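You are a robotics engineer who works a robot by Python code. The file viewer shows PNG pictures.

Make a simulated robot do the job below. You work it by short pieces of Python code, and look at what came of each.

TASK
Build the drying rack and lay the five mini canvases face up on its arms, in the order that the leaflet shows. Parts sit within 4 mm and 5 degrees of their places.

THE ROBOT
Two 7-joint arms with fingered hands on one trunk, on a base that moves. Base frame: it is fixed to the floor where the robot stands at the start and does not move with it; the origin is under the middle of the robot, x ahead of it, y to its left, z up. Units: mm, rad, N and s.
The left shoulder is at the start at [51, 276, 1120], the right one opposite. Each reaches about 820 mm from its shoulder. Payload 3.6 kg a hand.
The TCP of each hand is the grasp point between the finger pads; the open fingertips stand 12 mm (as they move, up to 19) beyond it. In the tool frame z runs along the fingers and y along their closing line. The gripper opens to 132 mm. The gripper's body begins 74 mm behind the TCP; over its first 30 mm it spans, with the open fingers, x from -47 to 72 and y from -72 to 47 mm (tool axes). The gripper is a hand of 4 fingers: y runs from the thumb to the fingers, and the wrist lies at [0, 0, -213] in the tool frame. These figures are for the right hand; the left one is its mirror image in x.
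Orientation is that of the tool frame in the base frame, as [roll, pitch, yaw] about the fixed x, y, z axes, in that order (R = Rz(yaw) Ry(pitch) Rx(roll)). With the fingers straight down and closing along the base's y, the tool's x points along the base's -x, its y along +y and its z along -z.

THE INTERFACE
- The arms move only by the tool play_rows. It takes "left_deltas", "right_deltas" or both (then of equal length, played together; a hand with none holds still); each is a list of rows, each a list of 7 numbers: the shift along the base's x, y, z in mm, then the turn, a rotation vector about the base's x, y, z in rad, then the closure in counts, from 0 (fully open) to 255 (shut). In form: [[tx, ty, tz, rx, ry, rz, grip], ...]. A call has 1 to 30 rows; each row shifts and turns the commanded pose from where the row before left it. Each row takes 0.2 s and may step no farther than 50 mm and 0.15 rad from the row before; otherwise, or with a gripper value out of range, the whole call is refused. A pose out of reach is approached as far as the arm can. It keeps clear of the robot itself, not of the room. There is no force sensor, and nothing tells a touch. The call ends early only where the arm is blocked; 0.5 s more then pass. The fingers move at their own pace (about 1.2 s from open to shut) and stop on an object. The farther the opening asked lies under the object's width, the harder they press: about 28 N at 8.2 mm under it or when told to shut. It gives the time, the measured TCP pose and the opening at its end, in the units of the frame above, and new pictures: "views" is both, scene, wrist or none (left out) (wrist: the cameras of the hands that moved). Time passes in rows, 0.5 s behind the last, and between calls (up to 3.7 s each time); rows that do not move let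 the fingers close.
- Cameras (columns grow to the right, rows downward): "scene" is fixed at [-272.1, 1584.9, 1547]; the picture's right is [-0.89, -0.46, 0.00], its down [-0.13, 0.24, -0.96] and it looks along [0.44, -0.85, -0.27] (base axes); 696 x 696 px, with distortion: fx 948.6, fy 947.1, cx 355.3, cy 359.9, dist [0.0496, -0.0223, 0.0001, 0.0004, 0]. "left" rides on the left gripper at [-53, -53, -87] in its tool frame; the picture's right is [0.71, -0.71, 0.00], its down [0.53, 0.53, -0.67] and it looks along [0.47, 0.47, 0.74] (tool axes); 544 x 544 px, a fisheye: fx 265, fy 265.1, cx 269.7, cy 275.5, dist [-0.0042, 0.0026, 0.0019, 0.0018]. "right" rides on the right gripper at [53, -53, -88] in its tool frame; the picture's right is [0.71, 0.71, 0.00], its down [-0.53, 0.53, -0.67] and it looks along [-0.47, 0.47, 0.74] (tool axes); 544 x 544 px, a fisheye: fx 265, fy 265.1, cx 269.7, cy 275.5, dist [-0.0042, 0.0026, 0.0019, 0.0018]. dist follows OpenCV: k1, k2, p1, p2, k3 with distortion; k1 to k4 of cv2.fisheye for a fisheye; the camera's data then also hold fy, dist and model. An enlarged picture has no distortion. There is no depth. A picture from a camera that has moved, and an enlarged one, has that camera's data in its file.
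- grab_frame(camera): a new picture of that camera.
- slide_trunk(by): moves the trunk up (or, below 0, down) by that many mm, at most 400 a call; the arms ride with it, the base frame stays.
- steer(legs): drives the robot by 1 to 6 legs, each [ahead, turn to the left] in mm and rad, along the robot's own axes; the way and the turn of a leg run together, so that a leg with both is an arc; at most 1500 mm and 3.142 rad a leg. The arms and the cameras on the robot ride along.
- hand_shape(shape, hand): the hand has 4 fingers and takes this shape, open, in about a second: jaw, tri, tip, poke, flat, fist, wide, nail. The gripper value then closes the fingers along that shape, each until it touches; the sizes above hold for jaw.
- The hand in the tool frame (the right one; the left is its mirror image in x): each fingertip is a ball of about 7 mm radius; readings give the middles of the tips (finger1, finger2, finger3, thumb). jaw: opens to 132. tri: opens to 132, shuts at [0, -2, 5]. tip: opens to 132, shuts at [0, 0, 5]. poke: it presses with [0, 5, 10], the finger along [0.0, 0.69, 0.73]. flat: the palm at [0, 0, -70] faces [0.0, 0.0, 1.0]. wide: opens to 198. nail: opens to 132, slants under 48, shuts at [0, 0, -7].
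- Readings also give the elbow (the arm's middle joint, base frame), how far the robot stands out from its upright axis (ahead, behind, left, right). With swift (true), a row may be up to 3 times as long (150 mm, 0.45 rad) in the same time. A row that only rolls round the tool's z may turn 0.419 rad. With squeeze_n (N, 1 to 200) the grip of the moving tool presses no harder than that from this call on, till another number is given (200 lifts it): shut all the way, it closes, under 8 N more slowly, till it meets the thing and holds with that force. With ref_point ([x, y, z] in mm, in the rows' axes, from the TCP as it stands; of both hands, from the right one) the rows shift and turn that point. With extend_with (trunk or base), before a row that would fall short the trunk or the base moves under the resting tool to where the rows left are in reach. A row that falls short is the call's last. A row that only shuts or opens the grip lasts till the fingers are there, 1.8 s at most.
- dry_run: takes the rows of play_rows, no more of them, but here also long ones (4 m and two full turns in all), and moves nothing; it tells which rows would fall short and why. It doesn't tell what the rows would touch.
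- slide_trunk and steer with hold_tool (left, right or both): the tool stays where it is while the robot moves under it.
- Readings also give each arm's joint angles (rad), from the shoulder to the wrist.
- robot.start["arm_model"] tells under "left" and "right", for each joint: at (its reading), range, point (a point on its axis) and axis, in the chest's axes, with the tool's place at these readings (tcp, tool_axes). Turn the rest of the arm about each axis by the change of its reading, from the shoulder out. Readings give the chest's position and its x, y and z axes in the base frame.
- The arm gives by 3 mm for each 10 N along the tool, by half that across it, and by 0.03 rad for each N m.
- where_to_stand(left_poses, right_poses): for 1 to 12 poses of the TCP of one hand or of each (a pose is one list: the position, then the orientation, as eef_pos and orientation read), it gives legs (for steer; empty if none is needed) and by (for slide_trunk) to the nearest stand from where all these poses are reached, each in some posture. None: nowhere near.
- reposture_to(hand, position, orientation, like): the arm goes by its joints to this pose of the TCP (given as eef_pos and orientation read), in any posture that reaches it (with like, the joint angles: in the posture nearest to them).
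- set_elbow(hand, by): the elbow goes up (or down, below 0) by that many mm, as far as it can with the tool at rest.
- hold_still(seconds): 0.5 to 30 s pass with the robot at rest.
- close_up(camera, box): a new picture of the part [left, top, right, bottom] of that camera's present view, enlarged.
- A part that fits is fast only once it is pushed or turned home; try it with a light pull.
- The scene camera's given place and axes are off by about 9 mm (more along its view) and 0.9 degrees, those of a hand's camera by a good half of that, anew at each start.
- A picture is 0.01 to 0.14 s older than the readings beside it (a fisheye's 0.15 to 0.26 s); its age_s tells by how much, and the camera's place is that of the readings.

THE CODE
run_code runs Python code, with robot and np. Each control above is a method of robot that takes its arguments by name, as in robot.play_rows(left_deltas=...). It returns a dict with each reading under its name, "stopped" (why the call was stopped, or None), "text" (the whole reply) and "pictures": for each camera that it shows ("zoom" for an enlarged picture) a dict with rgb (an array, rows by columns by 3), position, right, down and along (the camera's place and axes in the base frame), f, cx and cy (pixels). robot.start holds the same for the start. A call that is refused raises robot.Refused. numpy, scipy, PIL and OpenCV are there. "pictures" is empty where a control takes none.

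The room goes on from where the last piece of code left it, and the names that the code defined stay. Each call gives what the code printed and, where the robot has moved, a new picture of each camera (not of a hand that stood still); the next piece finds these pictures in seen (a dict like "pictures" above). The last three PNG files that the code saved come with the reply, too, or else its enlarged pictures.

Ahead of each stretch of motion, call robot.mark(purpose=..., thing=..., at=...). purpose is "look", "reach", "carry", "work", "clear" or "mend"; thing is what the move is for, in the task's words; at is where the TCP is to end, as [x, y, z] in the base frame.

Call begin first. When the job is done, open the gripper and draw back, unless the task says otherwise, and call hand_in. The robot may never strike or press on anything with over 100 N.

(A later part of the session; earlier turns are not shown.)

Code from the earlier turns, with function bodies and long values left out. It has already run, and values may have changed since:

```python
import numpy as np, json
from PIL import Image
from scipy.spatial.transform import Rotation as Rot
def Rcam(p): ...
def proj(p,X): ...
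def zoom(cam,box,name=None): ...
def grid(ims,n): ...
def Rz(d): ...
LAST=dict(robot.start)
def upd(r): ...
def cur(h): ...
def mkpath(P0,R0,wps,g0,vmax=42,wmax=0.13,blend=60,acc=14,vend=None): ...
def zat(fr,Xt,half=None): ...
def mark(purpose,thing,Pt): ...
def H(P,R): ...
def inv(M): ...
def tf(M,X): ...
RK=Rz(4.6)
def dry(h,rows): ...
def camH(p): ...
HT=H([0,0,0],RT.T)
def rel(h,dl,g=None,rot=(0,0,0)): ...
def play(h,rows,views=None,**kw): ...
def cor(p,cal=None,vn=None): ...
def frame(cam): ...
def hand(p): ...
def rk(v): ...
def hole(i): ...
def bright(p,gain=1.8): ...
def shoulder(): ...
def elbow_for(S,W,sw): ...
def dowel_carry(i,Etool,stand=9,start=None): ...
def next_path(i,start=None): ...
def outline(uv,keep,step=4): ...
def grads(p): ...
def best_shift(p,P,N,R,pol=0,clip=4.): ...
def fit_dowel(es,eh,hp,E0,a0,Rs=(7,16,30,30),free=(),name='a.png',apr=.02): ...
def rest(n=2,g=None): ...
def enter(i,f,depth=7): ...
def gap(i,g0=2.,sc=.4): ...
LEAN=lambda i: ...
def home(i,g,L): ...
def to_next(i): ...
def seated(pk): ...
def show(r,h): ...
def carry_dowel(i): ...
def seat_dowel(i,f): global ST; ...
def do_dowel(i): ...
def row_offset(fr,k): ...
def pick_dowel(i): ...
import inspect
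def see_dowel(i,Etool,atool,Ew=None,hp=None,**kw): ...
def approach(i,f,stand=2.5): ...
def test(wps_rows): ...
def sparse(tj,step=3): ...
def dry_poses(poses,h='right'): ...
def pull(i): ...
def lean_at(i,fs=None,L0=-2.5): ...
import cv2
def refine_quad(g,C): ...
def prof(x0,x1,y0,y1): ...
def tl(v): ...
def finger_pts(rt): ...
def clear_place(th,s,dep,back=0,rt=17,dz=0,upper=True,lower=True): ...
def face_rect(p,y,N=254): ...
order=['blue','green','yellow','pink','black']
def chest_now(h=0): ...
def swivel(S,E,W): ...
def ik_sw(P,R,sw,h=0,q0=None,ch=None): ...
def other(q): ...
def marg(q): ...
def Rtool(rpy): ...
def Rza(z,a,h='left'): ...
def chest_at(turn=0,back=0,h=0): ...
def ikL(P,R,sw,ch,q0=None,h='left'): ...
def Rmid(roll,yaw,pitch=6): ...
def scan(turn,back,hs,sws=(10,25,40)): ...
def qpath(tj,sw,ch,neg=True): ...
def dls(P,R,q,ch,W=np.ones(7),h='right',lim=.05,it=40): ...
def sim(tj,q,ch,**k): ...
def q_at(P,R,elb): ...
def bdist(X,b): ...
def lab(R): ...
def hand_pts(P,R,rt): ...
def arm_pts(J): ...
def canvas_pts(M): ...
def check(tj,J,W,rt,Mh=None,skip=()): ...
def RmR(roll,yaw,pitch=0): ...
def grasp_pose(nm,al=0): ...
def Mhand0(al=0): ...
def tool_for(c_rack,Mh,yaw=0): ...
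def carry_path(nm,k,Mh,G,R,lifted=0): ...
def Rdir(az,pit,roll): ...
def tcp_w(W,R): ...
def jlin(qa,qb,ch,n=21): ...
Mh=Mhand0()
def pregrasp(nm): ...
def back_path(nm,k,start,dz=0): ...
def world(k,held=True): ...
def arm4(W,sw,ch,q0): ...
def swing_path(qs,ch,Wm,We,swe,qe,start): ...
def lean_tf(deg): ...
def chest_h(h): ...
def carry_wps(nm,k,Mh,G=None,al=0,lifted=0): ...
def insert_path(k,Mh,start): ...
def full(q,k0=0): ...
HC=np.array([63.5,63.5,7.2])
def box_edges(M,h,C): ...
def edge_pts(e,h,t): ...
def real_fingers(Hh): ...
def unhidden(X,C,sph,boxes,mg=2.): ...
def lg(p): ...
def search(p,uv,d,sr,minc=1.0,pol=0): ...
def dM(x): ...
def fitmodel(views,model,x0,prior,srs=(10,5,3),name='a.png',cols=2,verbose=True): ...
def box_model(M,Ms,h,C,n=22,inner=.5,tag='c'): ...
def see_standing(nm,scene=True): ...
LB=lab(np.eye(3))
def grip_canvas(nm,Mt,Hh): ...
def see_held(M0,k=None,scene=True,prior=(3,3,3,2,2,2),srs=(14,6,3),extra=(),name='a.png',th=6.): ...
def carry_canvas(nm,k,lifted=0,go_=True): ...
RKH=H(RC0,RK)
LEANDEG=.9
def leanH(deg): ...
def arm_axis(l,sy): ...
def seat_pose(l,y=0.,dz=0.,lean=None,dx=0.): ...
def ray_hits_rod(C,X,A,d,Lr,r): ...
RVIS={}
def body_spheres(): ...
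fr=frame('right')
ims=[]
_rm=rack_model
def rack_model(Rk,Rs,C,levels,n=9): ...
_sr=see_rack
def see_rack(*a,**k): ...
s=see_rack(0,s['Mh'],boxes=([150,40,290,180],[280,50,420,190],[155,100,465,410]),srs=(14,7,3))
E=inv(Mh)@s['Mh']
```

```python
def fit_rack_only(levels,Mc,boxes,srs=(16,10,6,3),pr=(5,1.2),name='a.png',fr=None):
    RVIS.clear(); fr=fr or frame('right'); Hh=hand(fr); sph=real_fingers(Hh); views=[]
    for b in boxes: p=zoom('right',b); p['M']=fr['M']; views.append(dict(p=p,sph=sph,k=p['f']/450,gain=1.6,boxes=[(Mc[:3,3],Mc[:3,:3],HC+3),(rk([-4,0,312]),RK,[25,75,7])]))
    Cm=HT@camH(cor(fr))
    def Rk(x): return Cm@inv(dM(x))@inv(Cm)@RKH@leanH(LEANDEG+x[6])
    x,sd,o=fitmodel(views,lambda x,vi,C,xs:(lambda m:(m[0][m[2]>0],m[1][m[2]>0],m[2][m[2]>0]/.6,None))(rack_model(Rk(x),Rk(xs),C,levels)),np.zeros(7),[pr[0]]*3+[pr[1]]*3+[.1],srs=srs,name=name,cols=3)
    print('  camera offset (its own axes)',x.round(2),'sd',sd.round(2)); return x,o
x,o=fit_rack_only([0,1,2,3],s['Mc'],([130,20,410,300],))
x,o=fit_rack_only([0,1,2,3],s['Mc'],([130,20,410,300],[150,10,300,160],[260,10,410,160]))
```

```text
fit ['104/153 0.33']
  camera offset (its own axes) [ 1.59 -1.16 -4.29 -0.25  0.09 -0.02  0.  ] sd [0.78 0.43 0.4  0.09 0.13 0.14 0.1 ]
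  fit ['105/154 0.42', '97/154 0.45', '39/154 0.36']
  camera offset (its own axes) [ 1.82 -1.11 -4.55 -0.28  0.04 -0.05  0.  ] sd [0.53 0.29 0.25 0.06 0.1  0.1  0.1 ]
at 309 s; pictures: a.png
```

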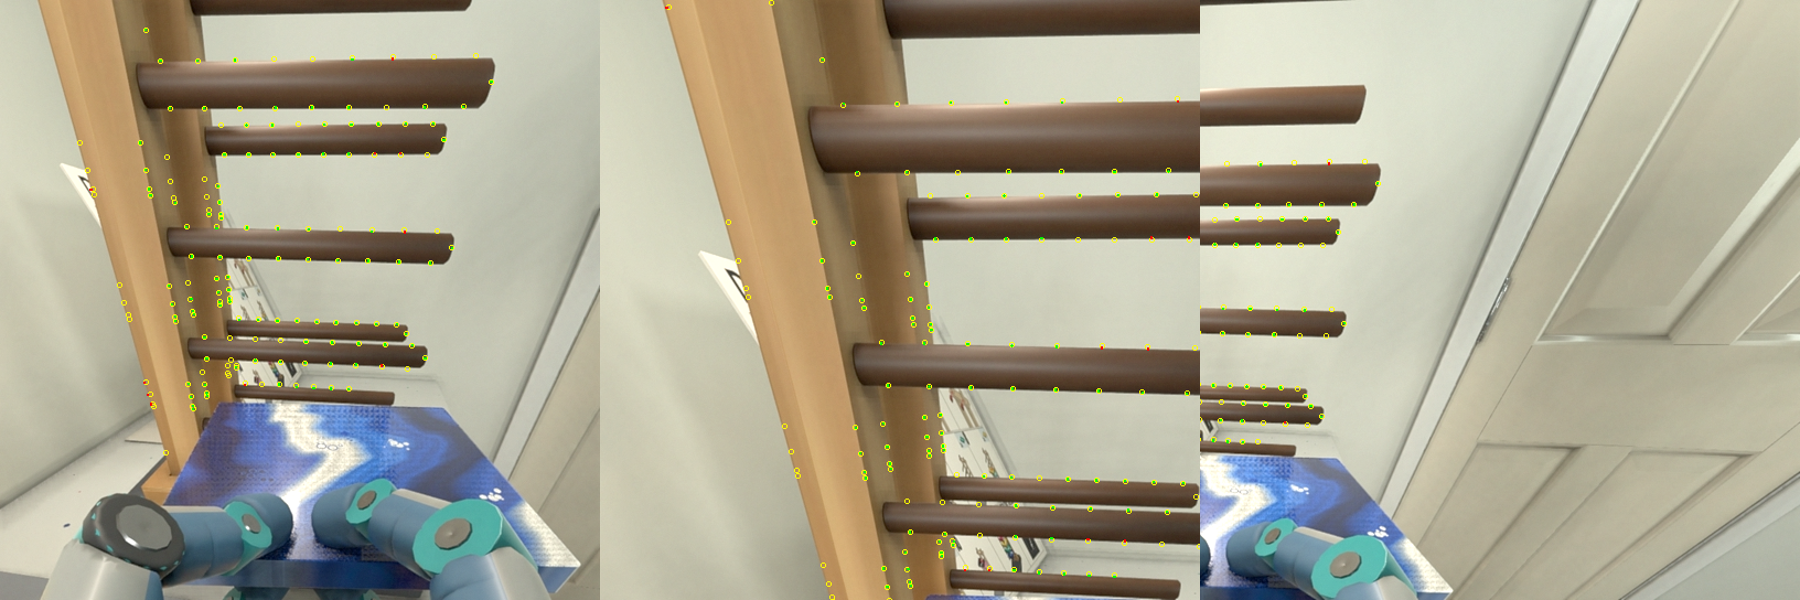

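```python
DROOPS={1:.4,-1:.2}; DROOP=.3
def arm_axis(l,sy): return np.array([-15,45*sy,75.2+50*l]),np.array([-1,0,-np.radians(DROOPS[sy])])
def rod_gap(C,X,A,d,Lr):
    U=X-C; Lx=np.linalg.norm(U,axis=1); U=U/Lx[:,None]; w=C-A; b=U@d; s=np.clip((w@d-b*(U@w))/(1-b*b+1e-9),0,Lr); Pn=A+s[:,None]*d; t=((Pn-C)*U).sum(1)
    return np.linalg.norm(C+U*t[:,None]-Pn,axis=1),t,Lx
TE=np.zeros(6)
def see_rack(k,M0,held=True,scene=True,prior=(1.2,1.2,1.2,1.2,1.2,1.2),srs=(7,4,2.5),name='a.png',boxes=([135,25,405,295],[175,105,465,395]),te=None,srs1=(14,9,5)):
    """canvas (tool frame if held, else table frame) and rack together"""
    global TE
    RVIS.clear(); fr=frame('right'); Hh=hand(fr); sph=real_fingers(Hh); Mw=Hh@M0 if held else M0; lv=[l for l in range(5) if k-1<=l<=k+3]; views=[]
    for b in boxes: p=zoom('right',b); p['M']=fr['M']; views.append(dict(p=p,sph=sph,k=p['f']/420,gain=1.6,hand=True))
    if scene:
        a,b=hand_pts(Hh[:3,3],Hh[:3,:3],16); c,d=body_spheres(); cc,Rc=chest_now()
        views.append(dict(p=zat(frame('scene'),(Mw[:3,3]+seat_pose(k)[:3,3])/2+[10,0,15],52),sph=(np.r_[a,c],np.r_[b+1,d]),gain=1.4,hand=False))
    piv=H(Hh[:3,3],np.eye(3))
    def geo(x): return piv@dM(x[7:13])@inv(piv),RKH@leanH(LEANDEG+x[13])
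    def poses(x,v):
        Er,Rk=geo(x); Mc=(Er@Mw if held else Mw)@dM(x); S=inv(Er) if v['hand'] else H(x[14:17],np.eye(3)); return S@Mc,S@Rk,S
    for v in views:
        def bx(x,v=v):
            Mc,Rk,S=poses(x,v); o=[(Mc[:3,3],Mc[:3,:3],HC-[1.2,1.2,1.9]+(4 if stage==1 else 0))]+[((S@seat_pose(l))[:3,3],RK,HC+1.5) for l in range(k)]+[(tf(Rk,[0,0,312]),RK,[25,75,7])]
            return o+([] if v['hand'] else [(cc+[0,0,-10],Rc,[125,215,165])])
        v['boxes']=bx
    def model(x,vi,C,xs):
        v=views[vi]; Mc,Rk,_=poses(x,v); Ms,Rs,_=poses(xs,v); b=rack_model(Rk,Rs,C,lv); wb=b[2]*np.array([t[2:]!=(15,15) for t in b[3]])
        if stage==1: ok=wb>0; return b[0][ok],b[1][ok],wb[ok],None
        a=box_model(Mc,Ms,HC+[0,0,x[6]],C,n=36); key=('c',vi,tuple(xs.round(5)))
        if key not in RVIS:
            Xs=tf(inv(Rs),box_model(Ms,Ms,HC,C,n=36)[0]); c=tf(inv(Rs),C); w=np.ones(len(Xs)); along=np.abs(a[1]@RK[:,0])>.7
            for l in range(5):
                for sy in(1,-1):
                    g,t,Lx=rod_gap(c,Xs,*arm_axis(l,sy),150); w[(g<8)&(t<Lx)&(t>0)]=0; w[along&(np.abs(g-6)<(3.2 if v['hand'] else 2))&(t>0)]=0
            w[~unhidden(Xs,c,None,[([0,45,190],np.eye(3),[15,15,150])])]=0; RVIS[key]=w
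        w=np.r_[a[2]*RVIS[key],wb]; ok=w>0
        return np.r_[a[0],b[0]][ok],np.r_[a[1],b[1]][ok],w[ok],[t for t,o_ in zip(a[3]+b[3],ok) if o_]
    x0=np.zeros(17); x0[7:13]=TE if te is None else te; pr=np.array(list(prior)+[.5]+[2.5]*3+[.5]*3+[.1]+[.4]*3)
    stage=1; x1,_,_=fitmodel(views[:1],model,x0,pr,srs=srs1,name=None,verbose=False); x0[7:13]=x1[7:13]
    stage=2; x,sd,o=fitmodel(views,model,x0,pr,srs=srs,name=name,cols=3)
    Er,Rk=geo(x); Mc=(Er@Mw if held else Mw)@dM(x); Ht=Er@Hh; E=inv(seat_pose(k,lean=LEANDEG+x[13]))@Mc; e=np.r_[E[:3,3],np.degrees(Rot.from_matrix(E[:3,:3]).as_rotvec())]; TE=x[7:13]*.8
    print('  canvas vs seat',e.round(2),'thick',round(2*(HC[2]+x[6]),1),'lean',round(LEANDEG+x[13],2),'tool err',x[7:13].round(2),'sd',sd[:6].round(2))
    return dict(Mc=Mc,Ht=Ht,Mh=inv(Ht)@Mc,e=e,lean=LEANDEG+x[13],ims=o['ims'],x=x)
def inhand(s): E=inv(Mh)@s['Mh']; print('  in hand',E[:3,3].round(1),np.degrees(Rot.from_matrix(E[:3,:3]).as_rotvec()).round(2))
HC[2]=5.75
Mg=Mh@dM(np.array([-.5,.6,0,-1.2,-.8,0]))
s=see_rack(0,Mg); inhand(s)
s2=see_rack(0,Mg,scene=False,name=None); inhand(s2)
```

```text
fit ['176/225 0.30', '132/225 0.22', '70/78 0.23']
  canvas vs seat [-29.88 153.92  14.47  -1.32  -0.23   5.92] thick 11.3 lean 0.93 tool err [-1.75  2.19  2.09 -0.05 -0.12 -0.09] sd [0.16 0.2  0.11 0.08 0.12 0.18]
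  in hand [-0.8  0.6 -0.3] [-1.51 -1.16 -0.27]
  fit ['177/224 0.32', '138/224 0.32']
  canvas vs seat [-29.96 153.85  14.55  -1.28  -0.21   6.08] thick 11.5 lean 0.9 tool err [-1.87  2.12  2.29 -0.02 -0.06 -0.05] sd [0.18 0.24 0.18 0.1  0.14 0.18]
  in hand [-0.8  0.6 -0.4] [-1.5  -1.18 -0.15]
at 309 s; pictures: a.png
```

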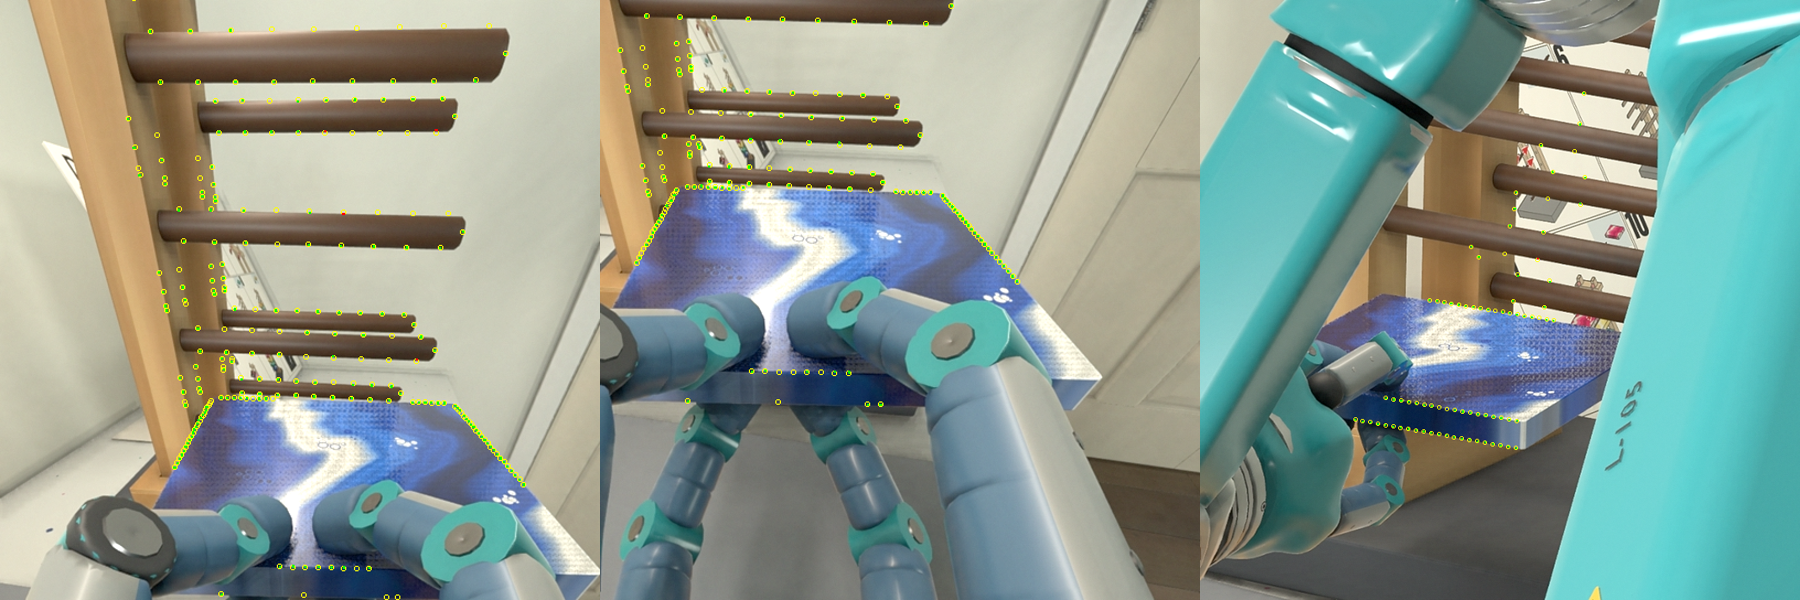

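```python
def cpose(k,dx,y,dz,yaw=0,lean=None): return seat_pose(k,y,dz,lean,dx)@H(np.zeros(3),Rz(yaw))
def canvas_rows(s,targets,**kw):
    Ts=[M@inv(s['Mh']) for M in targets]; return mkpath(s['Ht'][:3,3],s['Ht'][:3,:3],[(M[:3,3],M[:3,:3]) for M in Ts],255,**kw)
OFF=10.
def slide_in(nm,k,s):
    rows,tj=canvas_rows(s,[cpose(k,-12,80,10 if k<4 else 7,2,s['lean']),cpose(k,-1,OFF+1,5,0,s['lean'])],vmax=22,acc=9,vend=6,blend=30)
    Q,J,er=sim(tj,np.array(LAST['right_joint angles']),chest_now(),lim=.0); c=check(tj,J,world(k),15); print('  ',er.max().round(3),Q[-1].round(2),c)
    if not dry('right',rows): return None
    r=play('right',rows+rest(2),views='none'); print('  q',LAST['right_joint angles'])
    return None if r.get('bad') else see_rack(k,s['Mh'])
s1=slide_in('blue',0,s)
if s1: inhand(s1)
```

```text
0.0 [ 1.28  0.31 -2.49  0.85  1.39 -1.81 -1.24] {'hand': (5.2, 'arm0_1', 9), 'arm': (56.1, 'rail2', 0)}
10 rows; every row is in reach
  t 311.3 P [ 716.4 -310.7  941.7] w 21.1 elb [ 559. -190. 1186.] 
  q [1.258, 0.353, -2.386, 0.866, 1.286, -1.861, -1.251]
  fit ['73/152 0.44', '54/152 0.46', '33/38 0.20']
  canvas vs seat [ 0.19 12.14  5.32  0.4   0.03  0.  ] thick 11.4 lean 0.86 tool err [-0.49  2.06  1.36  0.08 -0.02 -0.16] sd [0.39 0.39 0.21 0.37 0.45 0.55]
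  in hand [-0.5  1.  -0.2] [-1.19 -1.24 -0.2 ]
at 311 s; pictures: scene, right, a.png
```

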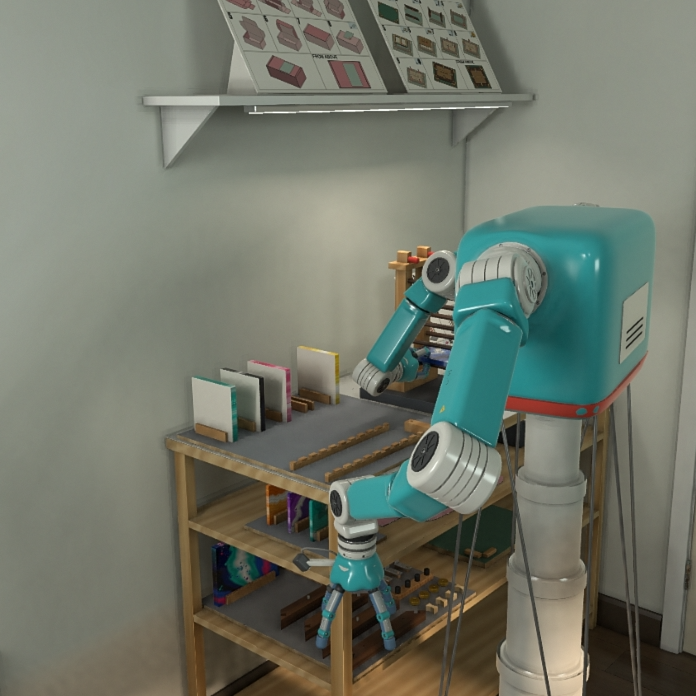

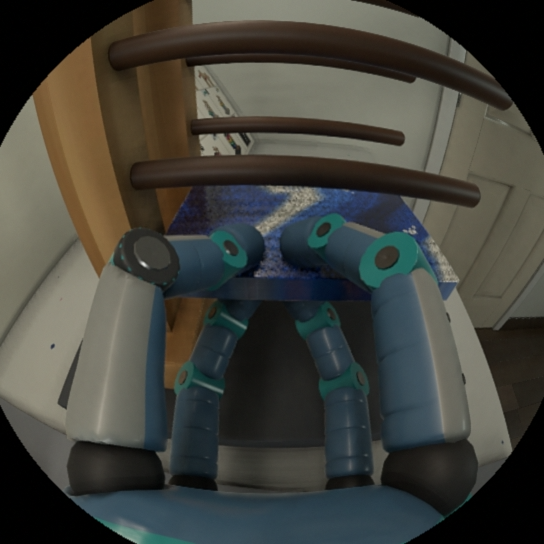

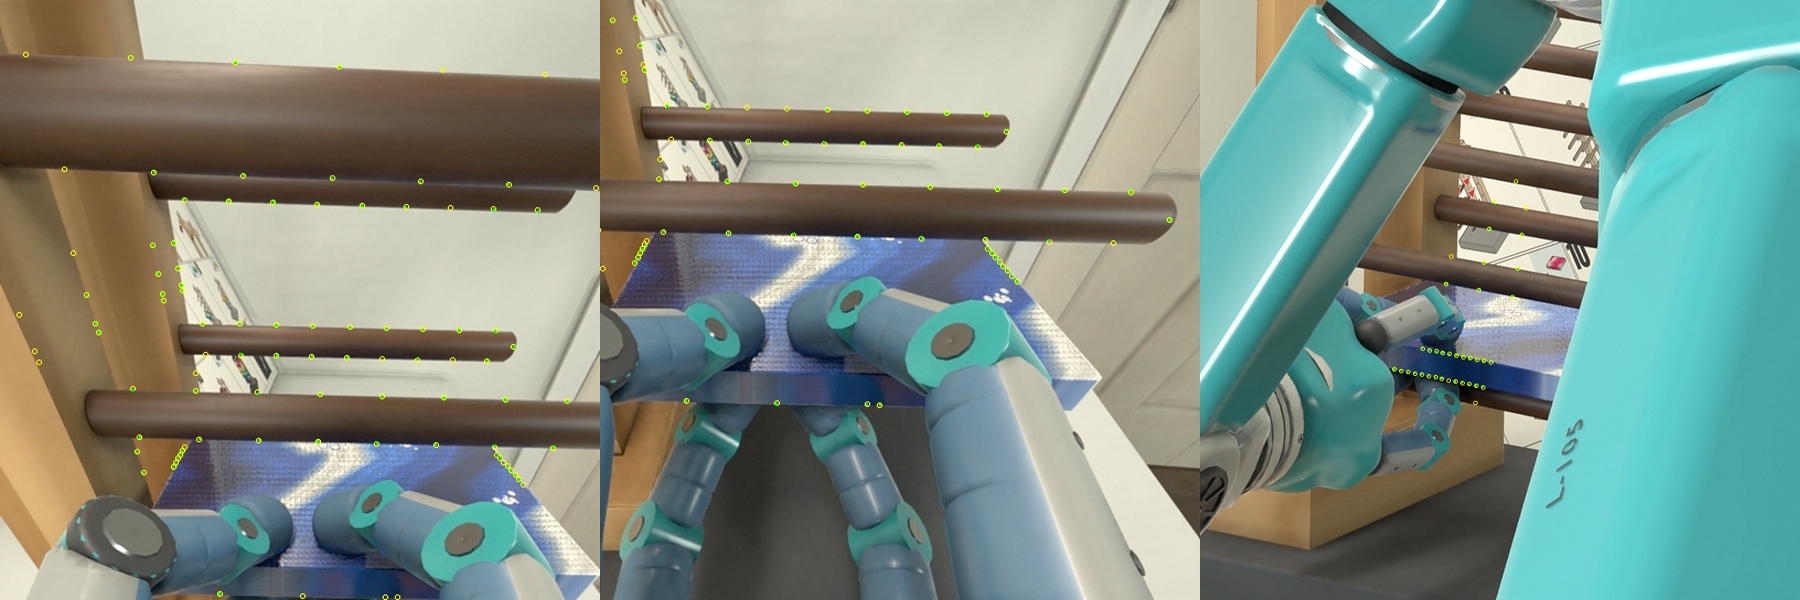

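```python
def real_fingers(Hh):
    t=np.array(LAST['right_fingertips']); Pn=[];Rr=[]
    for v in t:
        rt=np.hypot(*v[:2]); d=v[:2]/rt; k=rt-12.4; chain=[(rt,4,8),(27+.9*k,-7-.1*k,7.5),(39+.5*k,-32,8),(35,-73,7.2)]
        for (r0,z0,a0),(r1,z1,a1) in zip(chain[:-1],chain[1:]):
            for s_ in np.linspace(0,1,9): r_=r0+(r1-r0)*s_; Pn.append([*(d*r_),z0+(z1-z0)*s_]); Rr.append(a0+(a1-a0)*s_)
    return tf(Hh,np.array(Pn)),np.array(Rr)
exec(inspect.getsource(see_rack).replace("w[along&(np.abs","w[along&(a[2]>.9)&(np.abs"))
DX=[0,0,.3,.6,.9]
def set_down(nm,k,s):
    Mc=cpose(k,DX[k],OFF,-.3,0,s['lean']); rows,tj=canvas_rows(s,[Mc],vmax=4,acc=3,vend=2); P,R=tj[-1]
    r=play('right',rows+[rel('right',[0,0,0],g=180)],views='none')
    if r.get('bad'): return None
    Pp=tf(Mc,[0,63.5+12+6,0]); mark('work',nm+' canvas slid home',tf(Mc,[0,63.5+12-OFF,0])); d=Pp-P; dy=Mc[:3,1]*(d@Mc[:3,1]); dr=d-dy
    rows=[rel('right',dy*.35,g=180),rel('right',dy*.45+dr*.4,g=180),rel('right',dy*.2+dr*.6,g=200),rel('right',[0,0,0],g=255)]
    r=play('right',rows,views='none'); print('  tips',np.array(LAST['right_fingertips']).round(1).tolist())
    return see_rack(k,Mc,held=False,prior=(2,2,.8,.5,.5,2),srs=(10,5,2.5),boxes=([130,60,410,340],[80,95,460,475]))
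s2=set_down('blue',0,s1)
print('  TCP vs canvas',tf(inv(s2['Mc']),s2['Ht'][:3,3]).round(2))
```

```text
t 313.2 P [ 716.  -312.9  934.5] w 39.0 elb [ 552. -193. 1172.] 
  t 315.7 P [ 698.1 -289.7  933.7] w 0.0 elb [ 553. -185. 1177.] 
  tips [[7.7, 0.4, 6.0], [-0.1, 6.0, 6.8], [-7.9, 0.0, 6.8], [-0.4, -6.2, 5.7]]
  fit ['131/225 0.33', '122/225 0.26', '10/18 0.42']
  canvas vs seat [-0.91  9.23  1.09 -0.19 -0.76  0.44] thick 13.3 lean 0.87 tool err [-0.29  2.42  1.71 -0.1   0.09  0.2 ] sd [0.31 0.4  0.26 0.16 0.2  0.25]
  TCP vs canvas [ 0.88 82.18 -0.75]
at 316 s; pictures: scene, right, a.png
```

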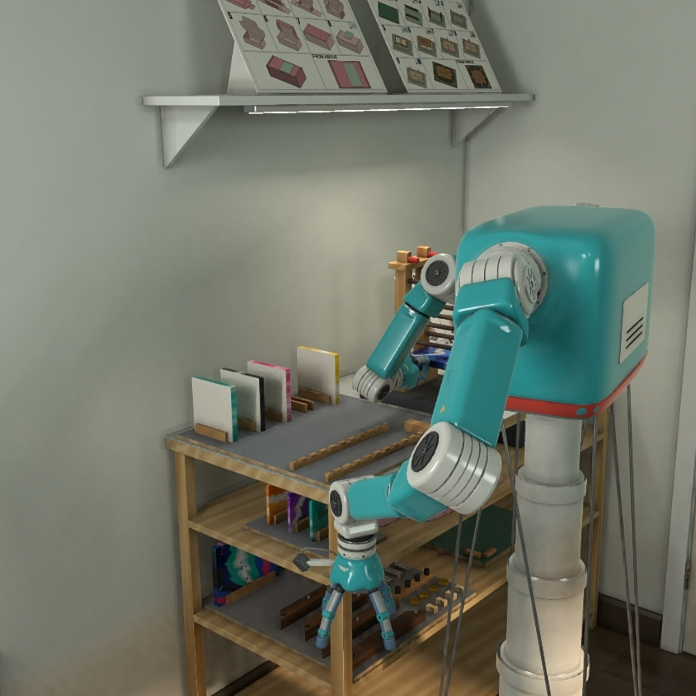

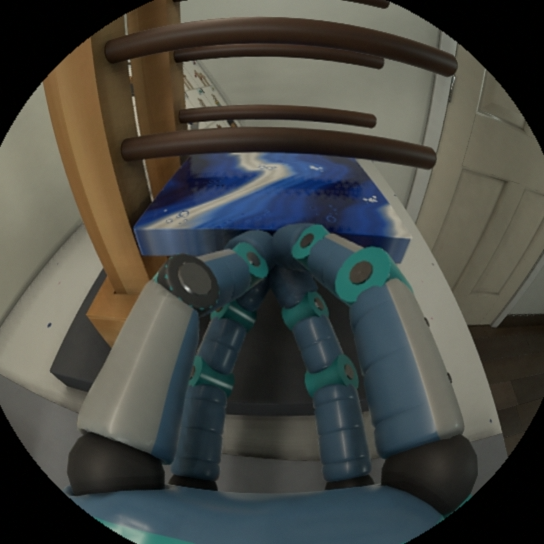

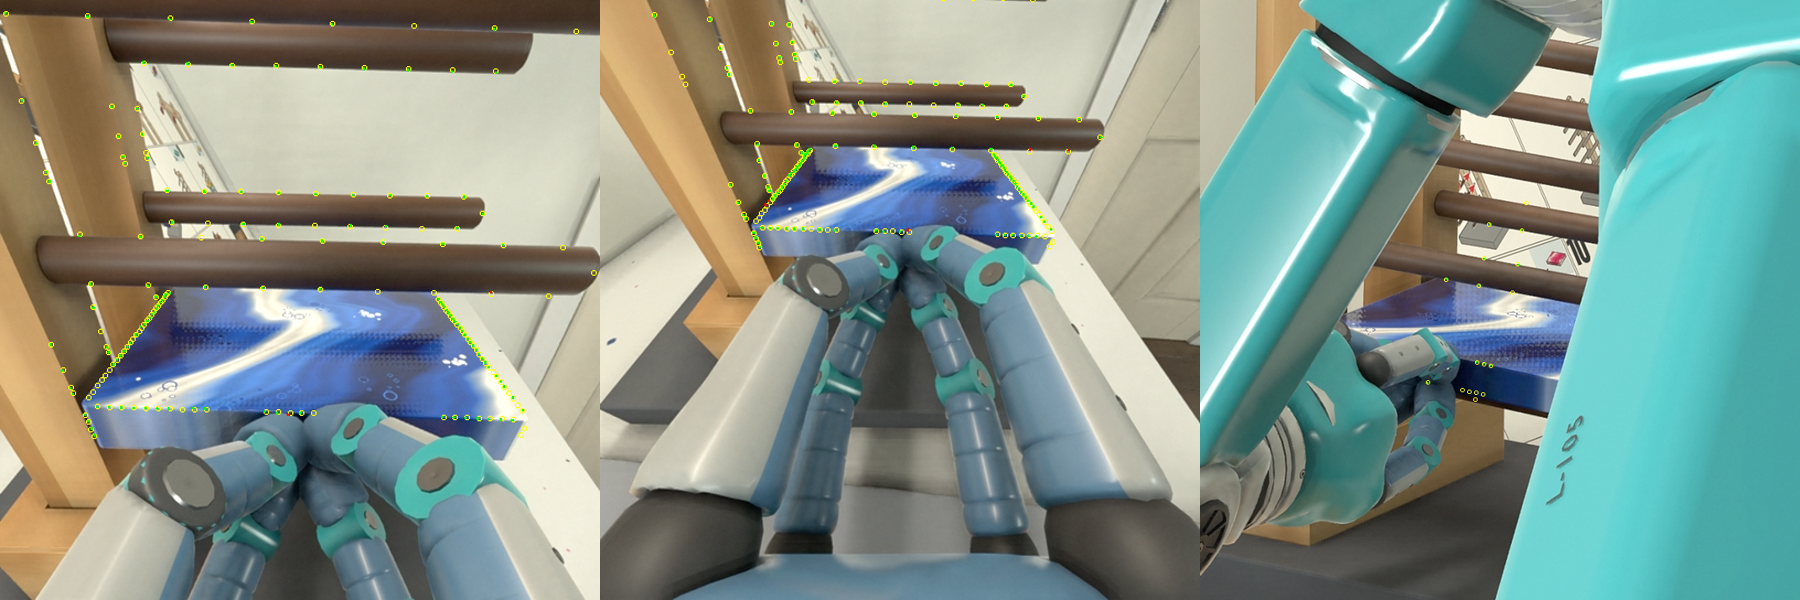

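```python
HC[2]=7.3
def see_rack(k,M0,held=True,scene=True,prior=(1.2,1.2,1.2,1.2,1.2,1.2),srs=(7,4,2.5),name='a.png',boxes=([135,25,405,295],[175,105,465,395]),te=None,srs1=(14,9,5)):
    """canvas (tool frame if held, else table frame) and rack together"""
    global TE
    RVIS.clear(); fr=frame('right'); Hh=hand(fr); sph=real_fingers(Hh); Mw=Hh@M0 if held else M0; lv=[l for l in range(5) if k-1<=l<=k+3]; views=[]; hc=HC-[0,0,1.6*held]
    for b in boxes: p=zoom('right',b); p['M']=fr['M']; views.append(dict(p=p,sph=sph,k=p['f']/420,gain=1.5,hand=True))
    if scene:
        a,b=hand_pts(Hh[:3,3],Hh[:3,:3],16); c,d=body_spheres(); cc,Rc=chest_now()
        views.append(dict(p=zat(frame('scene'),(Mw[:3,3]+seat_pose(k)[:3,3])/2+[10,0,15],52),sph=(np.r_[a,c],np.r_[b+1,d-4]),gain=1.4,hand=False))
    piv=H(Hh[:3,3],np.eye(3))
    def geo(x): return piv@dM(x[7:13])@inv(piv),RKH@leanH(LEANDEG+x[13])
    def poses(x,v):
        Er,Rk=geo(x); Mc=(Er@Mw if held else Mw)@dM(x); S=inv(Er) if v['hand'] else H(x[14:17],np.eye(3)); return S@Mc,S@Rk,S
    for v in views:
        def bx(x,v=v):
            Mc,Rk,S=poses(x,v); o=[(Mc[:3,3],Mc[:3,:3],hc+[0,0,x[6]]+(3 if stage==1 else -1.6))]+[((S@seat_pose(l))[:3,3],RK,HC+1.5) for l in range(k)]+[(tf(Rk,[0,0,312]),RK,[25,75,7])]
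            return o+([] if v['hand'] else [(cc+[0,0,-10],Rc,[125,215,165])])
        v['boxes']=bx
    def model(x,vi,C,xs):
        v=views[vi]; Mc,Rk,_=poses(x,v); Ms,Rs,_=poses(xs,v); b=rack_model(Rk,Rs,C,lv); wb=b[2]*np.array([t[2:]!=(15,15) for t in b[3]])
        if stage==1: ok=wb>0; return b[0][ok],b[1][ok],wb[ok],None
        a=box_model(Mc,Ms,hc+[0,0,x[6]],C,n=36); key=('c',vi,tuple(xs.round(5)))
        if key not in RVIS:
            Xs=tf(inv(Rs),box_model(Ms,Ms,hc,C,n=36)[0]); c=tf(inv(Rs),C); w=np.ones(len(Xs)); along=(np.abs(a[1]@RK[:,0])>.7)&(a[2]>.9)
            for l in range(5):
                for sy in(1,-1):
                    g,t,Lx=rod_gap(c,Xs,*arm_axis(l,sy),150); w[(g<8)&(t<Lx)&(t>0)]=0; w[along&(np.abs(g-6)<(2.6 if v['hand'] else 1.8))&(t>0)]=0
            w[~unhidden(Xs,c,None,[([0,45,190],np.eye(3),[15,15,150])])]=0; RVIS[key]=w
        w=np.r_[a[2]*RVIS[key],wb]; ok=w>0
        return np.r_[a[0],b[0]][ok],np.r_[a[1],b[1]][ok],w[ok],[t for t,o_ in zip(a[3]+b[3],ok) if o_]
    x0=np.zeros(17); x0[7:13]=TE if te is None else te; pr=np.array(list(prior)+[.5 if held else .25]+[2.5]*3+[.5]*3+[.1]+[.4]*3)
    stage=1; x1,_,_=fitmodel(views[:1],model,x0,pr,srs=srs1,name=None,verbose=False); x0[7:13]=x1[7:13]
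    stage=2; x,sd,o=fitmodel(views,model,x0,pr,srs=srs,name=name,cols=3)
    Er,Rk=geo(x); Mc=(Er@Mw if held else Mw)@dM(x); Ht=Er@Hh; E=inv(seat_pose(k,lean=LEANDEG+x[13]))@Mc; e=np.r_[E[:3,3],np.degrees(Rot.from_matrix(E[:3,:3]).as_rotvec())]; TE=x[7:13]*.8
    print('  canvas vs seat',e.round(2),'thick',round(2*(hc[2]+x[6]),1),'lean',round(LEANDEG+x[13],2),'tool err',x[7:13].round(2),'sd',sd[:6].round(2))
    return dict(Mc=Mc,Ht=Ht,Mh=inv(Ht)@Mc,e=e,lean=LEANDEG+x[13],ims=o['ims'],x=x)
def see_lying(k,dx,y,yaw=0,**kw):
    a=dict(held=False,prior=(2,2,.5,.3,.4,2),srs=(10,5,2.5),boxes=([130,60,410,340],[115,100,435,420])); a.update(kw)
    s=see_rack(k,cpose(k,dx,y,0,yaw),**a); print('  TCP vs canvas',tf(inv(s['Mc']),s['Ht'][:3,3]).round(2)); return s
s2=see_lying(0,-.9,9.5,.4)
```

```text
fit ['124/223 0.32', '103/223 0.27', '14/19 0.27']
  canvas vs seat [-0.99  9.38 -0.79 -0.2  -0.86  0.6 ] thick 14.3 lean 0.8 tool err [-0.37  2.48  1.86 -0.1   0.16  0.26] sd [0.29 0.37 0.26 0.13 0.17 0.24]
  TCP vs canvas [ 1.03 82.09 -0.37]
at 316 s; pictures: a.png
```

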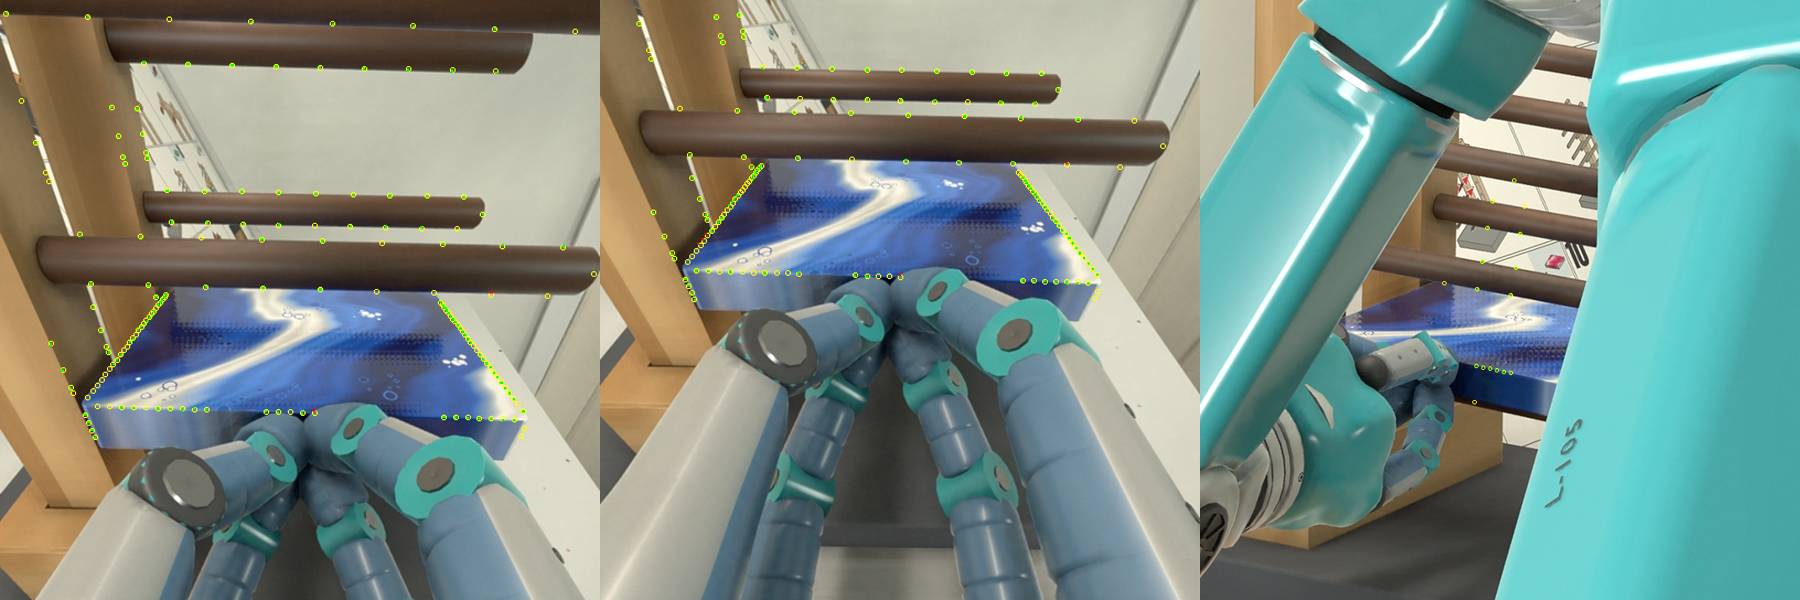

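```python
TIP=13.3
def slide_home(nm,k,s,short=.3):
    t=tf(inv(s['Mc']),s['Ht'][:3,3]); tot=t[1]-63.5-TIP+s['e'][1]-short; g=max(t[1]-63.5-TIP-1.5,0); lat=np.array([-t[0],0,-t[2]]); lat[np.abs(lat)<1]=0
    rows=[rel('right',RK@(lat+[0,-g,0]))]+[rel('right',RK@[0,-(tot-g)*f,0]) for f in(.35,.35,.2,.1)]+rest(2); print('  slide',round(tot,1))
    r=play('right',rows,views='none')
    return see_lying(k,s['e'][0],short,s['e'][5])
s3=slide_home('blue',0,s2)
```

```text
slide 14.4
  t 317.2 P [ 700.  -304.3  933.4] w 0.0 elb [ 554. -195. 1182.] 
  fit ['105/210 0.37', '96/210 0.36', '11/19 0.47']
  canvas vs seat [-0.71 -1.39 -0.94 -0.16 -0.72  0.4 ] thick 14.4 lean 0.82 tool err [-1.65  3.04  2.19 -0.01  0.15  0.22] sd [0.21 0.29 0.22 0.15 0.17 0.27]
  TCP vs canvas [-0.61 78.95 -0.86]
at 317 s; pictures: scene, right, a.png
```

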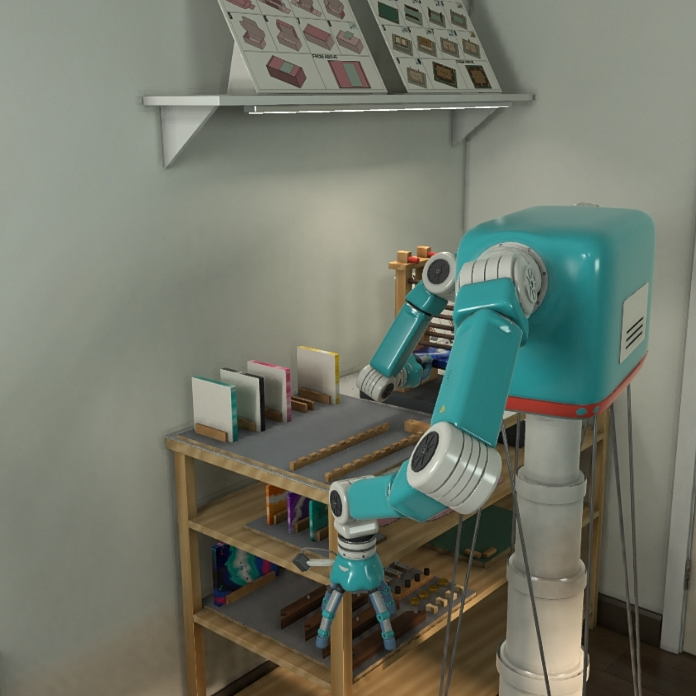

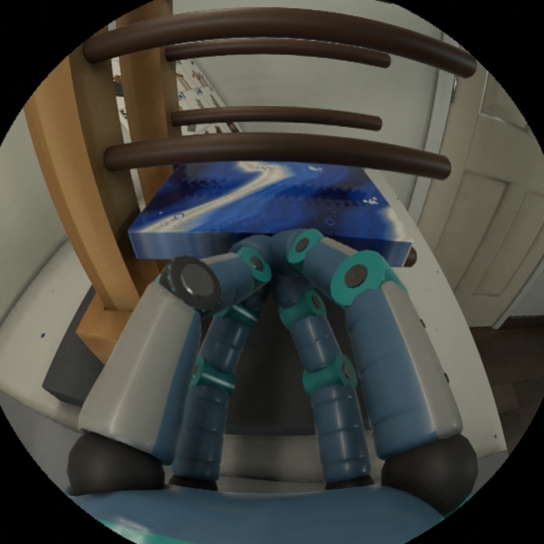

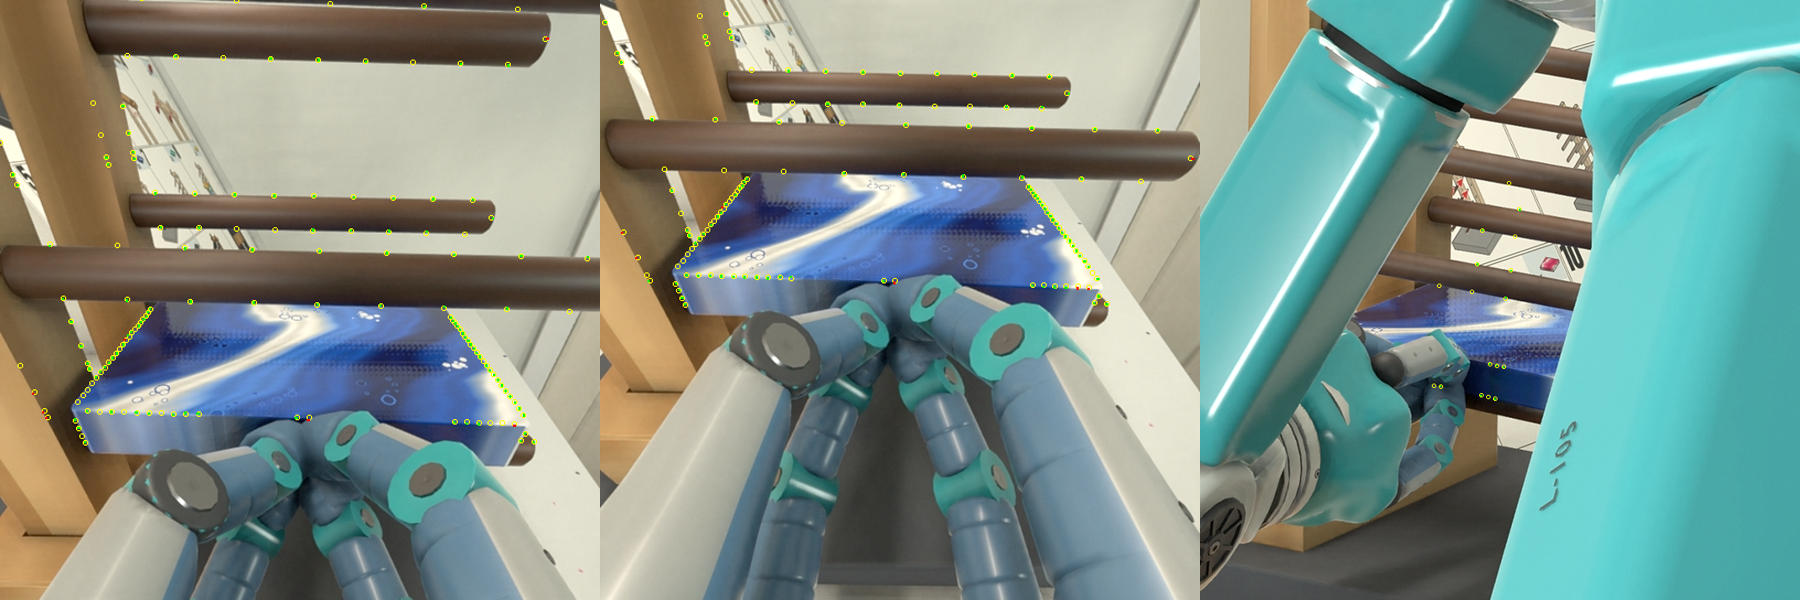

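```python
TIP=14.8; DX=[0,.5,.9,1.3,1.7]
def anyelbow(tj,ch,W,sws=range(-20,76,10),q0=None):
    """least clearance of the arm over all elbow places that the wrist's bend allows"""
    S=ch[0]+ch[1]@[38.9,-276,22.8]; best=(1e9,)
    for j,(P,R) in enumerate(tj):
        Wr=P-213*R[:,2]
        for sw in sws:
            E=elbow_for(S,Wr,sw); f=(Wr-E)/np.linalg.norm(Wr-E)
            if np.arccos(f@R[:,2])>2.03: continue
            X,r_=arm_pts(np.array([S,S,S,E,E,Wr]))
            for n,b in W.items():
                d=(bdist(X,b)-r_).min()
                if d<best[0]: best=(round(float(d)),n,j,sw)
    return best
P,R=cur('right'); LOWER=210
rb,tb=back_path('green',0,(P,R),LOWER); W=world(1,False)
print(check(tb[2:],None,W,30),anyelbow(tb,chest_now(),W),[t[0].round().tolist() for t in tb[::3]])
Pg,Rg=pregrasp('green'); print(anyelbow([(Pg,Rg),grasp_pose('green')],chest_h(258-LOWER),W,range(-60,76,10)))
dry('right',rb)
```

```text
{'hand': (56.0, 'in_blue', 0)} (48, 'rail2', 0, 70) [[699.0, -296.0, 934.0], [690.0, -222.0, 947.0], [707.0, -163.0, 979.0], [723.0, -105.0, 1011.0], [744.0, -36.0, 1042.0], [770.0, 47.0, 1073.0], [797.0, 132.0, 1103.0], [822.0, 172.0, 1118.0]]
(9, 'tray', 0, -60)
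23 rows; every row is in reach
at 317 s; pictures: scene
```

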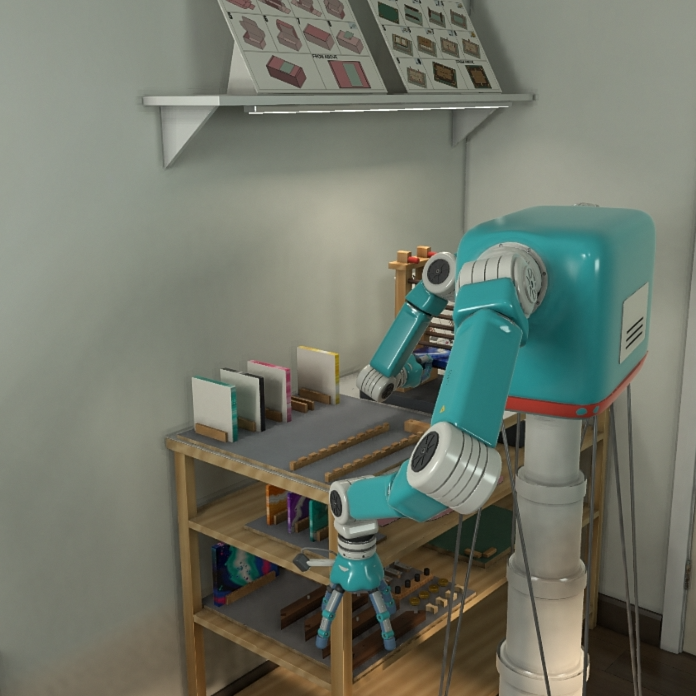

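```python
mark('reach','green canvas',grasp_pose('green')[0]); r=play('right',rb,views='none'); print(LAST['right_joint angles'])
if not r.get('bad'):
    r=upd(robot.slide_trunk(by=float(Pg[2]+4-cur('right')[0][2]))); show(r,'right'); print(r['stopped'],LAST['right_joint angles'],LAST['chest position'],shoulder().round(),np.degrees(Rot.from_matrix(cur('right')[1]@Rg.T).as_rotvec()).round(2))
    Mt,Hh,x=see_standing('green'); print(LB.T@Mt[:3,3], np.degrees(Rot.from_matrix(Mt[:3,:3]@Mh[:3,:3].T).as_rotvec())@LB)
    p=zat(frame('scene'),rk([-70,0,110]),58); bright(p,1.5).save('b.png')
```

```text
t 322.2 P [ 827.   172.8 1118.1] w 48.7 elb [ 523.  -44. 1287.] 
[1.686, -0.009, -2.14, 0.956, 0.436, -1.342, -0.089]
  t 325.1 P [826.2 172.4 912.7] w 48.7 elb [ 550.  -97. 1004.] 
None [1.414, 0.129, -1.52, 1.056, -0.164, -1.454, -0.476] [182.4, 1.2, 1077.1] [ 277. -220. 1097.] [-0.42  0.01 -0.12]
  fit ['46/48 0.28', '97/112 0.15']
  canvas dx [ 0.37  0.01 -1.87  0.4   0.    0.1 ] half thickness 7.2 hand-view shift [-0.5 -0.1  3.1] sd [0.29 0.69 0.6  0.07 0.1  0.09 0.08]
[-16.13  -1.75 100.58] [0.48 0.18 0.36]
at 325 s; pictures: scene, right, left, a.png, b.png
```

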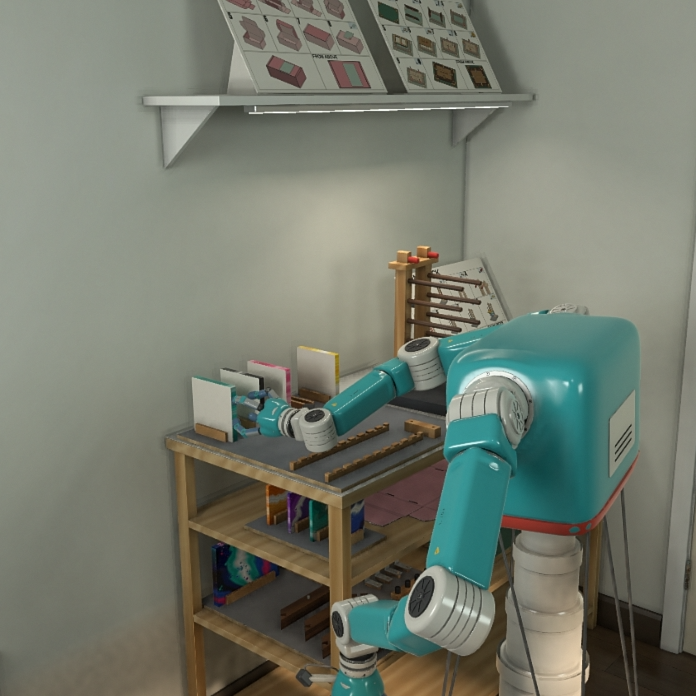

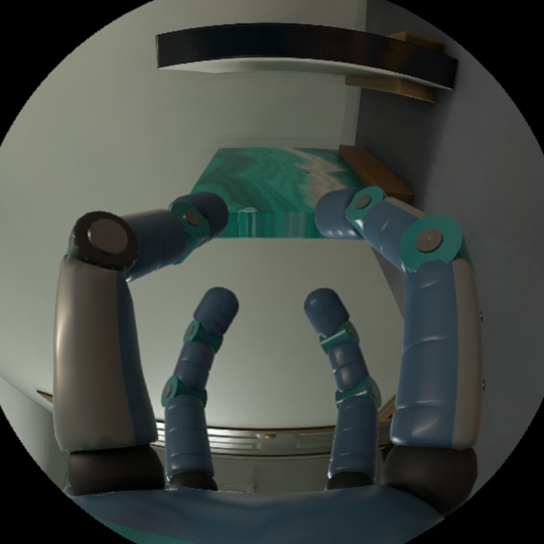

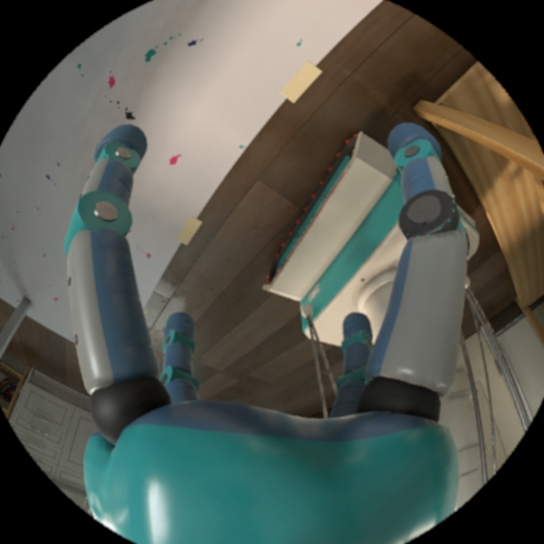

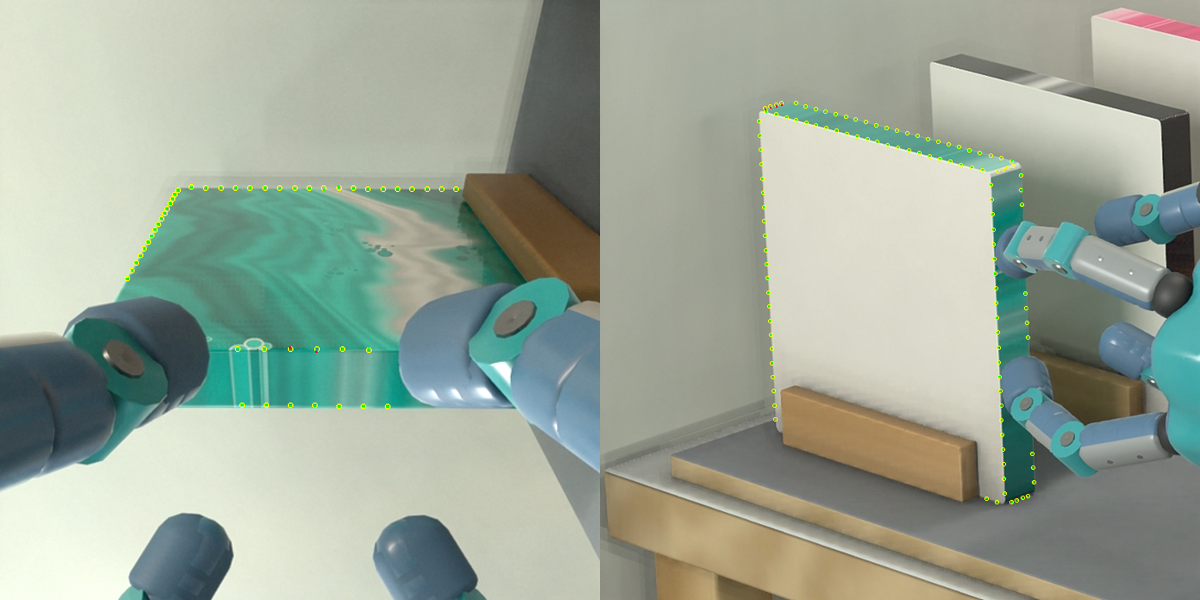

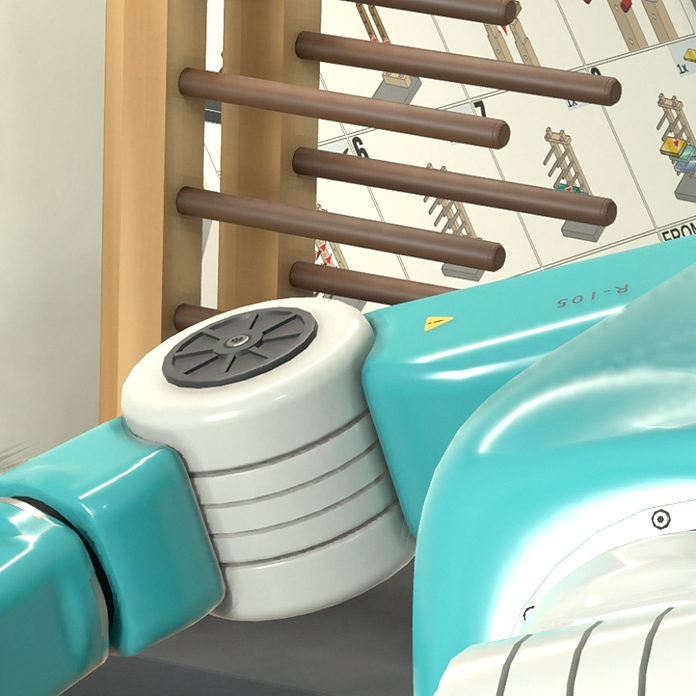

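```python
rr=grip_canvas('green',Mt,Hh); print(rr)
W=world(1); M1,Hh=see_held(Mh,extra=[W[k] for k in W if k in order or k.startswith('hold_')])
E=inv(Mh)@M1
if 11<rr.mean()<16 and np.abs(E[:3,3]).max()<3:
    mark('carry','green canvas',tool_for([-88,10,137],Mh)[0]); P=cur('right')[0]
    r=upd(robot.slide_trunk(by=float(1282-LAST['chest position'][2]))); show(r,'right'); print(r['stopped'],(cur('right')[0]-P).round(1),LAST['right_joint angles'],LAST['right_fingertips'])
    rows,tj=carry_path('green',1,Mh,*cur('right'),200); print(len(rows),anyelbow(tj,chest_now(),world(1)),[t[0].round().tolist() for t in tj[::3]])
```

```text
t 328.0 P [870.4 172.9 909.3] w 21.1 elb [ 538.  -75. 1004.] 
  tips [[14.9, 0.2, 4.6], [0.1, 15.6, 3.1], [-13.5, 0.0, 3.9], [-0.4, -15.2, 4.4]]
[14.9  15.6  13.5  15.21]
  fit ['72/79 0.23', '129/154 0.17']
  in hand vs plan (canvas axes): shift [-1.5 -1.8 -1.6] turn [ 0.17 -0.17  0.34] thick 12.2 scene shift [-1.6 -1.4 -0.4] sd [0.13 0.17 0.13 0.06 0.1  0.08]
  t 331.0 P [ 870.9  173.5 1113.9] w 22.2 elb [ 508.  -69. 1180.] 
None [  0.5   0.5 204.6] [1.246, -0.047, -1.133, 0.648, -0.518, -1.124, -0.599] [[14.0, -0.4, 4.1], [-0.7, 14.1, 4.1], [-13.2, 0.6, 3.3], [-0.4, -12.8, 3.8]]
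21 (104, 'rail2', 20, 60) [[864.0, 173.0, 1114.0], [796.0, 166.0, 1109.0], [751.0, 110.0, 1076.0], [707.0, 53.0, 1043.0], [675.0, -24.0, 1028.0], [650.0, -113.0, 1025.0], [663.0, -162.0, 1004.0]]
at 331 s; pictures: scene, right, left, a.png
```

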